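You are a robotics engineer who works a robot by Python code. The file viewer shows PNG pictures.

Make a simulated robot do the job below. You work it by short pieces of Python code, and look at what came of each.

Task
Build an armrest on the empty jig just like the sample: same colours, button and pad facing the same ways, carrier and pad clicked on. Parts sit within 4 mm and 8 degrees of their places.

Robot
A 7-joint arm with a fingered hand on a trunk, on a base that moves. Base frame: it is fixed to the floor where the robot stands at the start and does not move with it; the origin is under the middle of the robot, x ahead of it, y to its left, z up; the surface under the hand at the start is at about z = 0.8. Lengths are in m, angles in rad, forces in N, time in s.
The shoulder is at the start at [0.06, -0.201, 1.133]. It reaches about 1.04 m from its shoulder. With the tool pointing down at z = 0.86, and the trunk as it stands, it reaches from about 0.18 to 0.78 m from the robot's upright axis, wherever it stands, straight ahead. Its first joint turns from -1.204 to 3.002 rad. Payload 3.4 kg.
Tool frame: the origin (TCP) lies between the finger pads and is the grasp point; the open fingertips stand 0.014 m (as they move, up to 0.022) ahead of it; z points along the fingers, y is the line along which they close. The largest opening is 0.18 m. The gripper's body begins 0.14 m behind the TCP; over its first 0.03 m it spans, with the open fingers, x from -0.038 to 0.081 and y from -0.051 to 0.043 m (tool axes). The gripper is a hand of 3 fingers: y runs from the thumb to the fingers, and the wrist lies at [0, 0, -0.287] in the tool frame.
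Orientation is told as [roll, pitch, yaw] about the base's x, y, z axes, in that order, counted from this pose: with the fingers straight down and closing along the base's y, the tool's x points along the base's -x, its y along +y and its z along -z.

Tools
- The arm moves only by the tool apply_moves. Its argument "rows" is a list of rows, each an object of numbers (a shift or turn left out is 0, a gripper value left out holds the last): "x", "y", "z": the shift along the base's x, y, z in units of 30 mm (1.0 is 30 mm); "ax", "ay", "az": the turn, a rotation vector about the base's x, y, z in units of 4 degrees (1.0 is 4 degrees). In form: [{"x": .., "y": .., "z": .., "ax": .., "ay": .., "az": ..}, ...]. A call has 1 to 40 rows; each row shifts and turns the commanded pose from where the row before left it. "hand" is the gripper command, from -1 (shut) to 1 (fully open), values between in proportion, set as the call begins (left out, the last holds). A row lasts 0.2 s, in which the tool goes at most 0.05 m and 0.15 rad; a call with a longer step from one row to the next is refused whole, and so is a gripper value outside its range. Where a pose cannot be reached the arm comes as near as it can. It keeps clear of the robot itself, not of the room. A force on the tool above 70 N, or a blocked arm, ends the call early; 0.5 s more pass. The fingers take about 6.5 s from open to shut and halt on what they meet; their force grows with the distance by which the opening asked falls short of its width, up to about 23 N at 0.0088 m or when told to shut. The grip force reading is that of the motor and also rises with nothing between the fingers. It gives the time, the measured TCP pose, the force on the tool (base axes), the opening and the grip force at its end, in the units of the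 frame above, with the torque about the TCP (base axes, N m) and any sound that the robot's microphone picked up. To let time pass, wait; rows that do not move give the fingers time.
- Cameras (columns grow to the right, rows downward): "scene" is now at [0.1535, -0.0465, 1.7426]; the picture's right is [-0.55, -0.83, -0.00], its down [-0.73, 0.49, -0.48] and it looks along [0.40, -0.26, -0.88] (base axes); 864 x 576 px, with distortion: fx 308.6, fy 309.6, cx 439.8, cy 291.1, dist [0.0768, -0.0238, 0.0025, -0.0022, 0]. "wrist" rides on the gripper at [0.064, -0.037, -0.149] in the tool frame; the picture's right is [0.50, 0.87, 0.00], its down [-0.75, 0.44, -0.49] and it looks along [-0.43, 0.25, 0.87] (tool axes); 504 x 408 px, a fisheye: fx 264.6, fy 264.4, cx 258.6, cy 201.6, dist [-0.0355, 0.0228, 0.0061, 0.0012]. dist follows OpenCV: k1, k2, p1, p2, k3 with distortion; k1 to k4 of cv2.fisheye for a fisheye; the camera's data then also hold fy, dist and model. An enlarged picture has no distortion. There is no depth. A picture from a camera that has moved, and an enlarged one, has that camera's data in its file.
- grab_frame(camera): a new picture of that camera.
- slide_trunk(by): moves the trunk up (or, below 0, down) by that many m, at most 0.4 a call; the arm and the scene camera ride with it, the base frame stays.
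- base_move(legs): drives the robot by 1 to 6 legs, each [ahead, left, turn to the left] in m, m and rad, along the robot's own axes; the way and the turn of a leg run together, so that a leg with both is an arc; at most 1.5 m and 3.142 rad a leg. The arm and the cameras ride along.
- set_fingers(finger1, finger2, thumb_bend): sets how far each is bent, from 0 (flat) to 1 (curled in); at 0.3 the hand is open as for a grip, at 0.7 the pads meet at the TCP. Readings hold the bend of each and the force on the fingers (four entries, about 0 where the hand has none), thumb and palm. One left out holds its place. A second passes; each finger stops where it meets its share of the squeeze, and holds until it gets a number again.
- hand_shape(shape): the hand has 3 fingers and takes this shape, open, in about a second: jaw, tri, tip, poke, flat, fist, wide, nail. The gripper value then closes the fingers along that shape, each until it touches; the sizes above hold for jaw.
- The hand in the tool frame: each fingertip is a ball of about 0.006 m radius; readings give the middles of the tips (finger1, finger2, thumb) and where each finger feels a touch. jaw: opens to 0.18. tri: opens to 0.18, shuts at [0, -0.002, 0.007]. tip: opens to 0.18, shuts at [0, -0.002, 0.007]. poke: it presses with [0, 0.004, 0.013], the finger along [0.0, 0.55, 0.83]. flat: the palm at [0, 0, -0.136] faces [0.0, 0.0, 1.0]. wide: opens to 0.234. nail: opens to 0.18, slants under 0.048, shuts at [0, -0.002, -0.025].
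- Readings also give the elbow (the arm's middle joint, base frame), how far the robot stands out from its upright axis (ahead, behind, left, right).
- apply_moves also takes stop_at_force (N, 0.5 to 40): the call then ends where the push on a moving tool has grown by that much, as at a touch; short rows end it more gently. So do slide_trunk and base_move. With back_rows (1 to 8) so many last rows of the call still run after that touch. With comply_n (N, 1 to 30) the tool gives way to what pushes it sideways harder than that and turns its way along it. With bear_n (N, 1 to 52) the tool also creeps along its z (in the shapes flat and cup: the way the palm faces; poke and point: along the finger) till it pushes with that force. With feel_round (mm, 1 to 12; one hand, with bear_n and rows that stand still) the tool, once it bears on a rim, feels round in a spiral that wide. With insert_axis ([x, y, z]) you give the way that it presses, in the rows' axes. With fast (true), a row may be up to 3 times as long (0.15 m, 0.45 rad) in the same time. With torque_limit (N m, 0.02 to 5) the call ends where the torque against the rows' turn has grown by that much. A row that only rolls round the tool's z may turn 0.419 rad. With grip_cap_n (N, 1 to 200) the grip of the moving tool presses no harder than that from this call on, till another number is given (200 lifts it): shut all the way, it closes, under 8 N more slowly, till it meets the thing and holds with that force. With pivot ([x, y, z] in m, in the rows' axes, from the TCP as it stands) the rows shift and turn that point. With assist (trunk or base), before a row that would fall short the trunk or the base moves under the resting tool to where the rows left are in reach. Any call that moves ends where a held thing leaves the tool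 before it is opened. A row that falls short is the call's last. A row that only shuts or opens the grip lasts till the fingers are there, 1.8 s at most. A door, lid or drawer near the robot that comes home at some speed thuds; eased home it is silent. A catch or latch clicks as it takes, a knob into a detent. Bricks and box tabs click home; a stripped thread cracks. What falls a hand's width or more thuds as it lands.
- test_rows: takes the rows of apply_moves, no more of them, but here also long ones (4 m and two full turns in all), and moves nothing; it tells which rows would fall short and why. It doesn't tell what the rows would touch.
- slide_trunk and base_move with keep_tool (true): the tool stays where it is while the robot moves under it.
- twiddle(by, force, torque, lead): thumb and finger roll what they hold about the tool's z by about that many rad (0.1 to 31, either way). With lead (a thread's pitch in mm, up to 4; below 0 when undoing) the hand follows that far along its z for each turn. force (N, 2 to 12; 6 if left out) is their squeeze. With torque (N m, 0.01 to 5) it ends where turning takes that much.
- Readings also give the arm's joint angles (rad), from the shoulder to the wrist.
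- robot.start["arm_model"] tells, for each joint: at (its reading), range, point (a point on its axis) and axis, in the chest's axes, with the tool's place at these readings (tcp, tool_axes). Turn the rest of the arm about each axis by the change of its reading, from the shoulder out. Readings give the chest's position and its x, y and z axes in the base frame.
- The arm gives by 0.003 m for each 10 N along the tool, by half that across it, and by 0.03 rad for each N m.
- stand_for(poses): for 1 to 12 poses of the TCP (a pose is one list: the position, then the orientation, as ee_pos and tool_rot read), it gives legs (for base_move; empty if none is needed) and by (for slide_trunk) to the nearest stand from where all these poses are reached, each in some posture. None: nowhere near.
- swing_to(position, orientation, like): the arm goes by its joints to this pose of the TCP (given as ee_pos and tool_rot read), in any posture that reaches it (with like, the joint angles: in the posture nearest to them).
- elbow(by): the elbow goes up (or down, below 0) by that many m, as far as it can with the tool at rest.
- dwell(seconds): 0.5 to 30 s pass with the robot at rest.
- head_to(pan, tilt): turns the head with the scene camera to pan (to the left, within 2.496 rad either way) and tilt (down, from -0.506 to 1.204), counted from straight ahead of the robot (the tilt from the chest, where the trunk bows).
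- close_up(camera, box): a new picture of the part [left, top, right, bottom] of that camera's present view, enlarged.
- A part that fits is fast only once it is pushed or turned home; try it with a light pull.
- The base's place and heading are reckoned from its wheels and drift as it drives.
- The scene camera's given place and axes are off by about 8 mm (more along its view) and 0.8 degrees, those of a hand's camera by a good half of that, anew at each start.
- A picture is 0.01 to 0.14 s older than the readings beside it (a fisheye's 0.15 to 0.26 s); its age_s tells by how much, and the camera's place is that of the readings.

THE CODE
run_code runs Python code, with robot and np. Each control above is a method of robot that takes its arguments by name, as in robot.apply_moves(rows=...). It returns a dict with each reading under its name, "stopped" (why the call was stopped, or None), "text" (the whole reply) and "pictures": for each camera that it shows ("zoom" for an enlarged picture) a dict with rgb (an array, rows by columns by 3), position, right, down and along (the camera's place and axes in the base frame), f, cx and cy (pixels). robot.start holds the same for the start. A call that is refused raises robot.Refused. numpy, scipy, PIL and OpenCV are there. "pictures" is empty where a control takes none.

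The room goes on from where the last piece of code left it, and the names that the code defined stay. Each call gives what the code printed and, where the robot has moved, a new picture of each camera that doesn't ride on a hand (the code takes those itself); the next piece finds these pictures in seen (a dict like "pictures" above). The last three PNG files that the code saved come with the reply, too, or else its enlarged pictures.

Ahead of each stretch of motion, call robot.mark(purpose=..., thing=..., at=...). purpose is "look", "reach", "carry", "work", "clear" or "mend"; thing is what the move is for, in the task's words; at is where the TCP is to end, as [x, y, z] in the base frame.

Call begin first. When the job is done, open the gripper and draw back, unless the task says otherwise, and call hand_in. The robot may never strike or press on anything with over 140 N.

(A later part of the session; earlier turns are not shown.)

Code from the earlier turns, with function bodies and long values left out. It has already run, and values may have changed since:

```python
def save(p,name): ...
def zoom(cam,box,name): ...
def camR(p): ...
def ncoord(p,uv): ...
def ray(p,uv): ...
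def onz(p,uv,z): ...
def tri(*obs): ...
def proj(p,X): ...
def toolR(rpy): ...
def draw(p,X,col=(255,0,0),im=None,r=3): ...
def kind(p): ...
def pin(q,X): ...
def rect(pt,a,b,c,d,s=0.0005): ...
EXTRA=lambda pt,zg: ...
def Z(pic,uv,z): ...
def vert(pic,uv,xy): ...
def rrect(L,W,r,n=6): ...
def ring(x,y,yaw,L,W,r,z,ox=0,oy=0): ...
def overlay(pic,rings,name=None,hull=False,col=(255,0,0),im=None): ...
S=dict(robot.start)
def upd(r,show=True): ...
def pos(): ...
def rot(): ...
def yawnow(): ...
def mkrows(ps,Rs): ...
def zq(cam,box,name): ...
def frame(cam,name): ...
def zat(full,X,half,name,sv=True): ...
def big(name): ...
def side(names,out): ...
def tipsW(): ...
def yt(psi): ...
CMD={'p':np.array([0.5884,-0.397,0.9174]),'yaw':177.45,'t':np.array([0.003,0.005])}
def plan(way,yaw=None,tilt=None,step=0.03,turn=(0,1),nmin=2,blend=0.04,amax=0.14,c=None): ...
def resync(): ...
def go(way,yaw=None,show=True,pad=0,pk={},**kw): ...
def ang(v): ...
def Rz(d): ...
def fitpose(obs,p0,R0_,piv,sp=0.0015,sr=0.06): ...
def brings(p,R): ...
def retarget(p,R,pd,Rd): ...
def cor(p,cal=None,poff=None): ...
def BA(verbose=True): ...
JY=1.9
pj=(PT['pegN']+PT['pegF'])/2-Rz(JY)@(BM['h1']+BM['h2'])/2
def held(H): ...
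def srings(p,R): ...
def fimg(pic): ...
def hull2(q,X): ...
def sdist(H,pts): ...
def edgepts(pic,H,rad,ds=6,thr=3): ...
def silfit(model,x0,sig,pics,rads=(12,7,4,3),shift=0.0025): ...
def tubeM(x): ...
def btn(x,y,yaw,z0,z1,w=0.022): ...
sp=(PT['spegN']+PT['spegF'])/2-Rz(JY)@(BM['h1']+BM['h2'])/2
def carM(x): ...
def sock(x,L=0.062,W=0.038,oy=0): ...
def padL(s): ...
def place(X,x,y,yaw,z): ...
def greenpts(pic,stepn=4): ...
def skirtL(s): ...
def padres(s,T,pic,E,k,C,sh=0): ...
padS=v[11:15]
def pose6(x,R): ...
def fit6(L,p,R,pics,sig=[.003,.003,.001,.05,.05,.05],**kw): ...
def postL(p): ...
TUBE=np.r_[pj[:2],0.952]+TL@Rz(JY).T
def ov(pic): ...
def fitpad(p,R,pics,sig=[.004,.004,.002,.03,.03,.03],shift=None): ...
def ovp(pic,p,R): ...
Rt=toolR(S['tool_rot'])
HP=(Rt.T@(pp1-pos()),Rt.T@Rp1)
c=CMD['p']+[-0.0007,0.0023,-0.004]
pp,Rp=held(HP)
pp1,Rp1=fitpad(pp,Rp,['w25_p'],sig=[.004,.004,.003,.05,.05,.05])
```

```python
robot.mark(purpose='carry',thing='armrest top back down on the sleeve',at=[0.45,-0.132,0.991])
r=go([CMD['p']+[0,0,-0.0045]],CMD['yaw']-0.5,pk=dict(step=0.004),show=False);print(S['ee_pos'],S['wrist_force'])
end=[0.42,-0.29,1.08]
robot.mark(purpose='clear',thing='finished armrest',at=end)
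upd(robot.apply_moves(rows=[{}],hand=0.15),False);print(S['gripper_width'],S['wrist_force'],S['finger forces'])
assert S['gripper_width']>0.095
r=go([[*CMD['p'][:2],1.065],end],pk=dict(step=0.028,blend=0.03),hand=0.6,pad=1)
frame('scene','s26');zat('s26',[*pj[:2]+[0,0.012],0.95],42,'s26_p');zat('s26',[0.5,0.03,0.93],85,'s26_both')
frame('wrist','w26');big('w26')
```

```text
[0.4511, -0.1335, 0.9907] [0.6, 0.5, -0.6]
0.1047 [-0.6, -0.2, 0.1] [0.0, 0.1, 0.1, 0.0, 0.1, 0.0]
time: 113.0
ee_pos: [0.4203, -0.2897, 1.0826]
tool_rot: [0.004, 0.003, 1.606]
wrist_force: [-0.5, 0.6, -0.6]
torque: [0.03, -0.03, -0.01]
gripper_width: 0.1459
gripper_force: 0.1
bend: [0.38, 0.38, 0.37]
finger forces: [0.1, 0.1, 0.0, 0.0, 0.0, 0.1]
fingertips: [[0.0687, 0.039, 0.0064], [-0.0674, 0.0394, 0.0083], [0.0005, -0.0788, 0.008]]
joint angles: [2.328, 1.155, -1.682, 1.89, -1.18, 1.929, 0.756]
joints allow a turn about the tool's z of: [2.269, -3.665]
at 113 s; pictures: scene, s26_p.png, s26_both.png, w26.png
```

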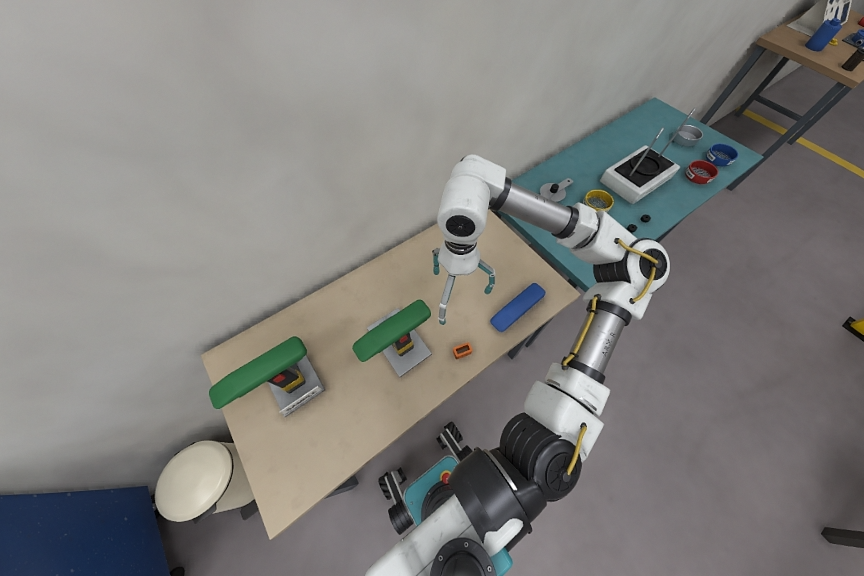

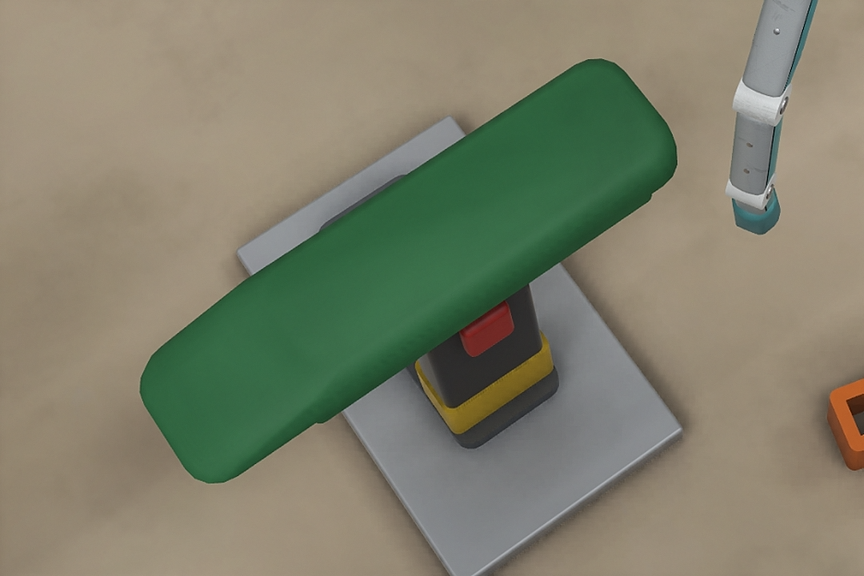

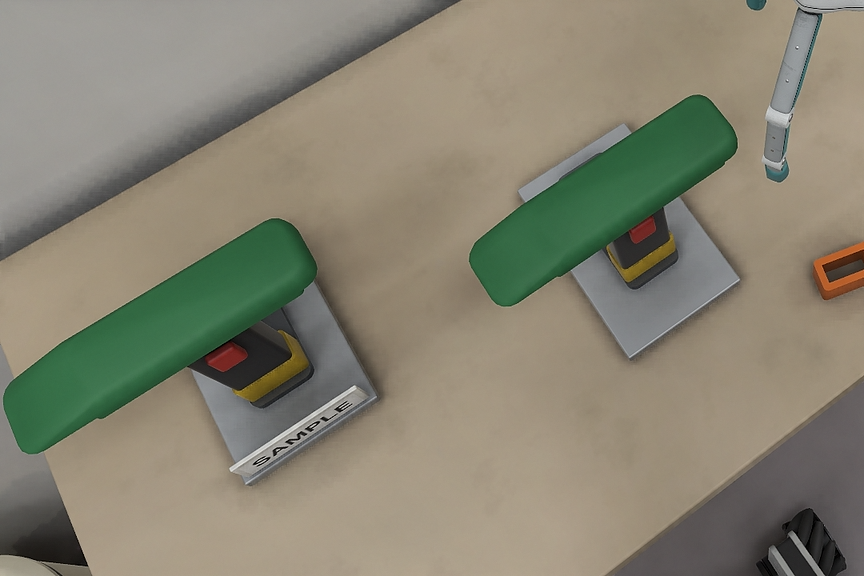

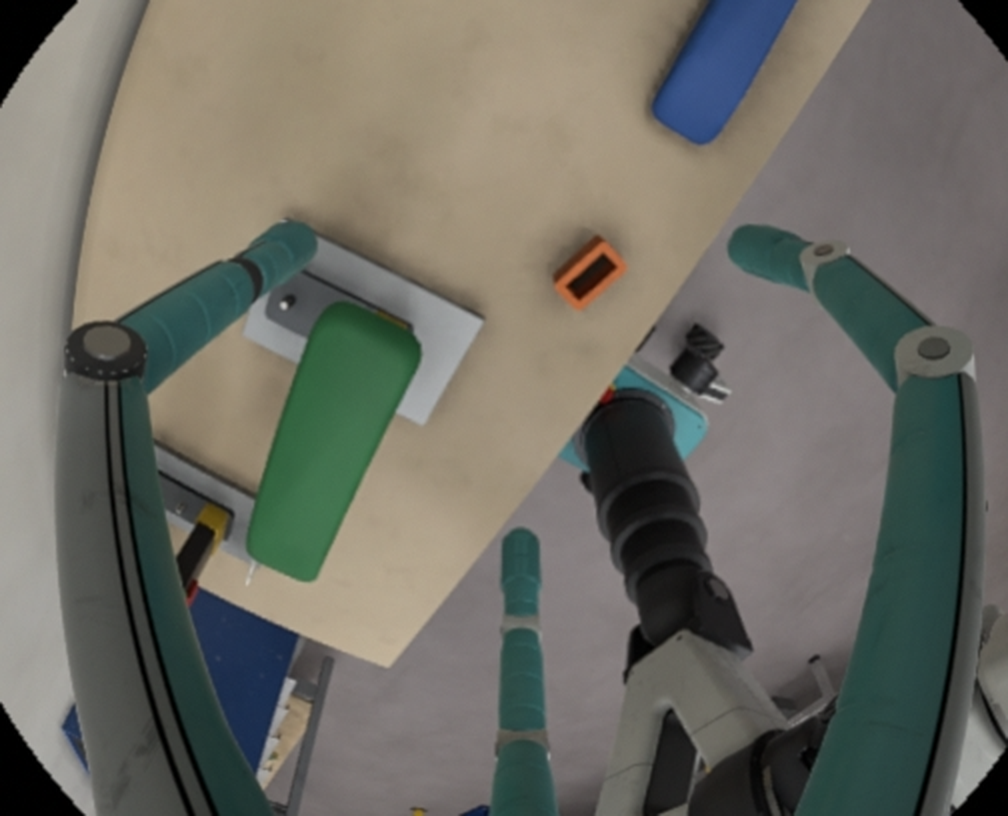

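```python
zat('w26',[*pj[:2],0.98],88,'w26_p',0)
q,Q=fitpad(np.r_[pj[:2],0.970],Rz(92.3),['w26_p','s26_p'],sig=[.004,.004,.004,.03,.03,.03],shift=[.003,.0005])
print('built pad vs its post',q-np.r_[pj[:2],0],'sample pad vs its post',np.r_[padS[:2]-sp[:2],padS[3]],np.degrees(padS[2]))
ideal=np.r_[pj[:2]+padS[:2]-sp[:2],padS[3]]
im=overlay('s26_p',[TUBE,np.vstack(srings(pj+[0,0,.03],Rz(JY))[2:]),brings(pj,Rz(JY))[0]],hull=True,col=(0,255,255),im=ovp('s26_p',ideal,Rz(JY+90)))
side([im[20:524],ovp('w26_p',ideal,Rz(JY+90))],'a')
```

```text
pad [ 0.4644 -0.1372  0.9687] [-0.4133 -0.0638 92.5757] [ 5.6868 -5.1386 -0.5687 -1.0534]
built pad vs its post [-0.0001 -0.0003  0.9687] sample pad vs its post [0.0008 0.0009 0.9712] 91.9950208551623
at 113 s; pictures: a.png
```

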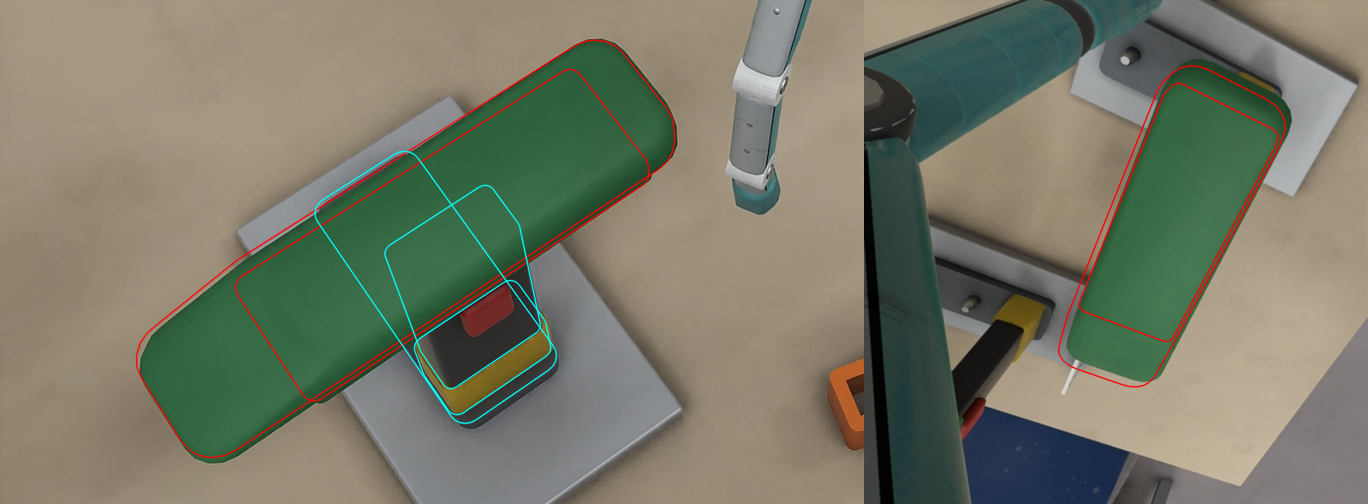

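Request:
hand_in()

```text
Handed in.
```

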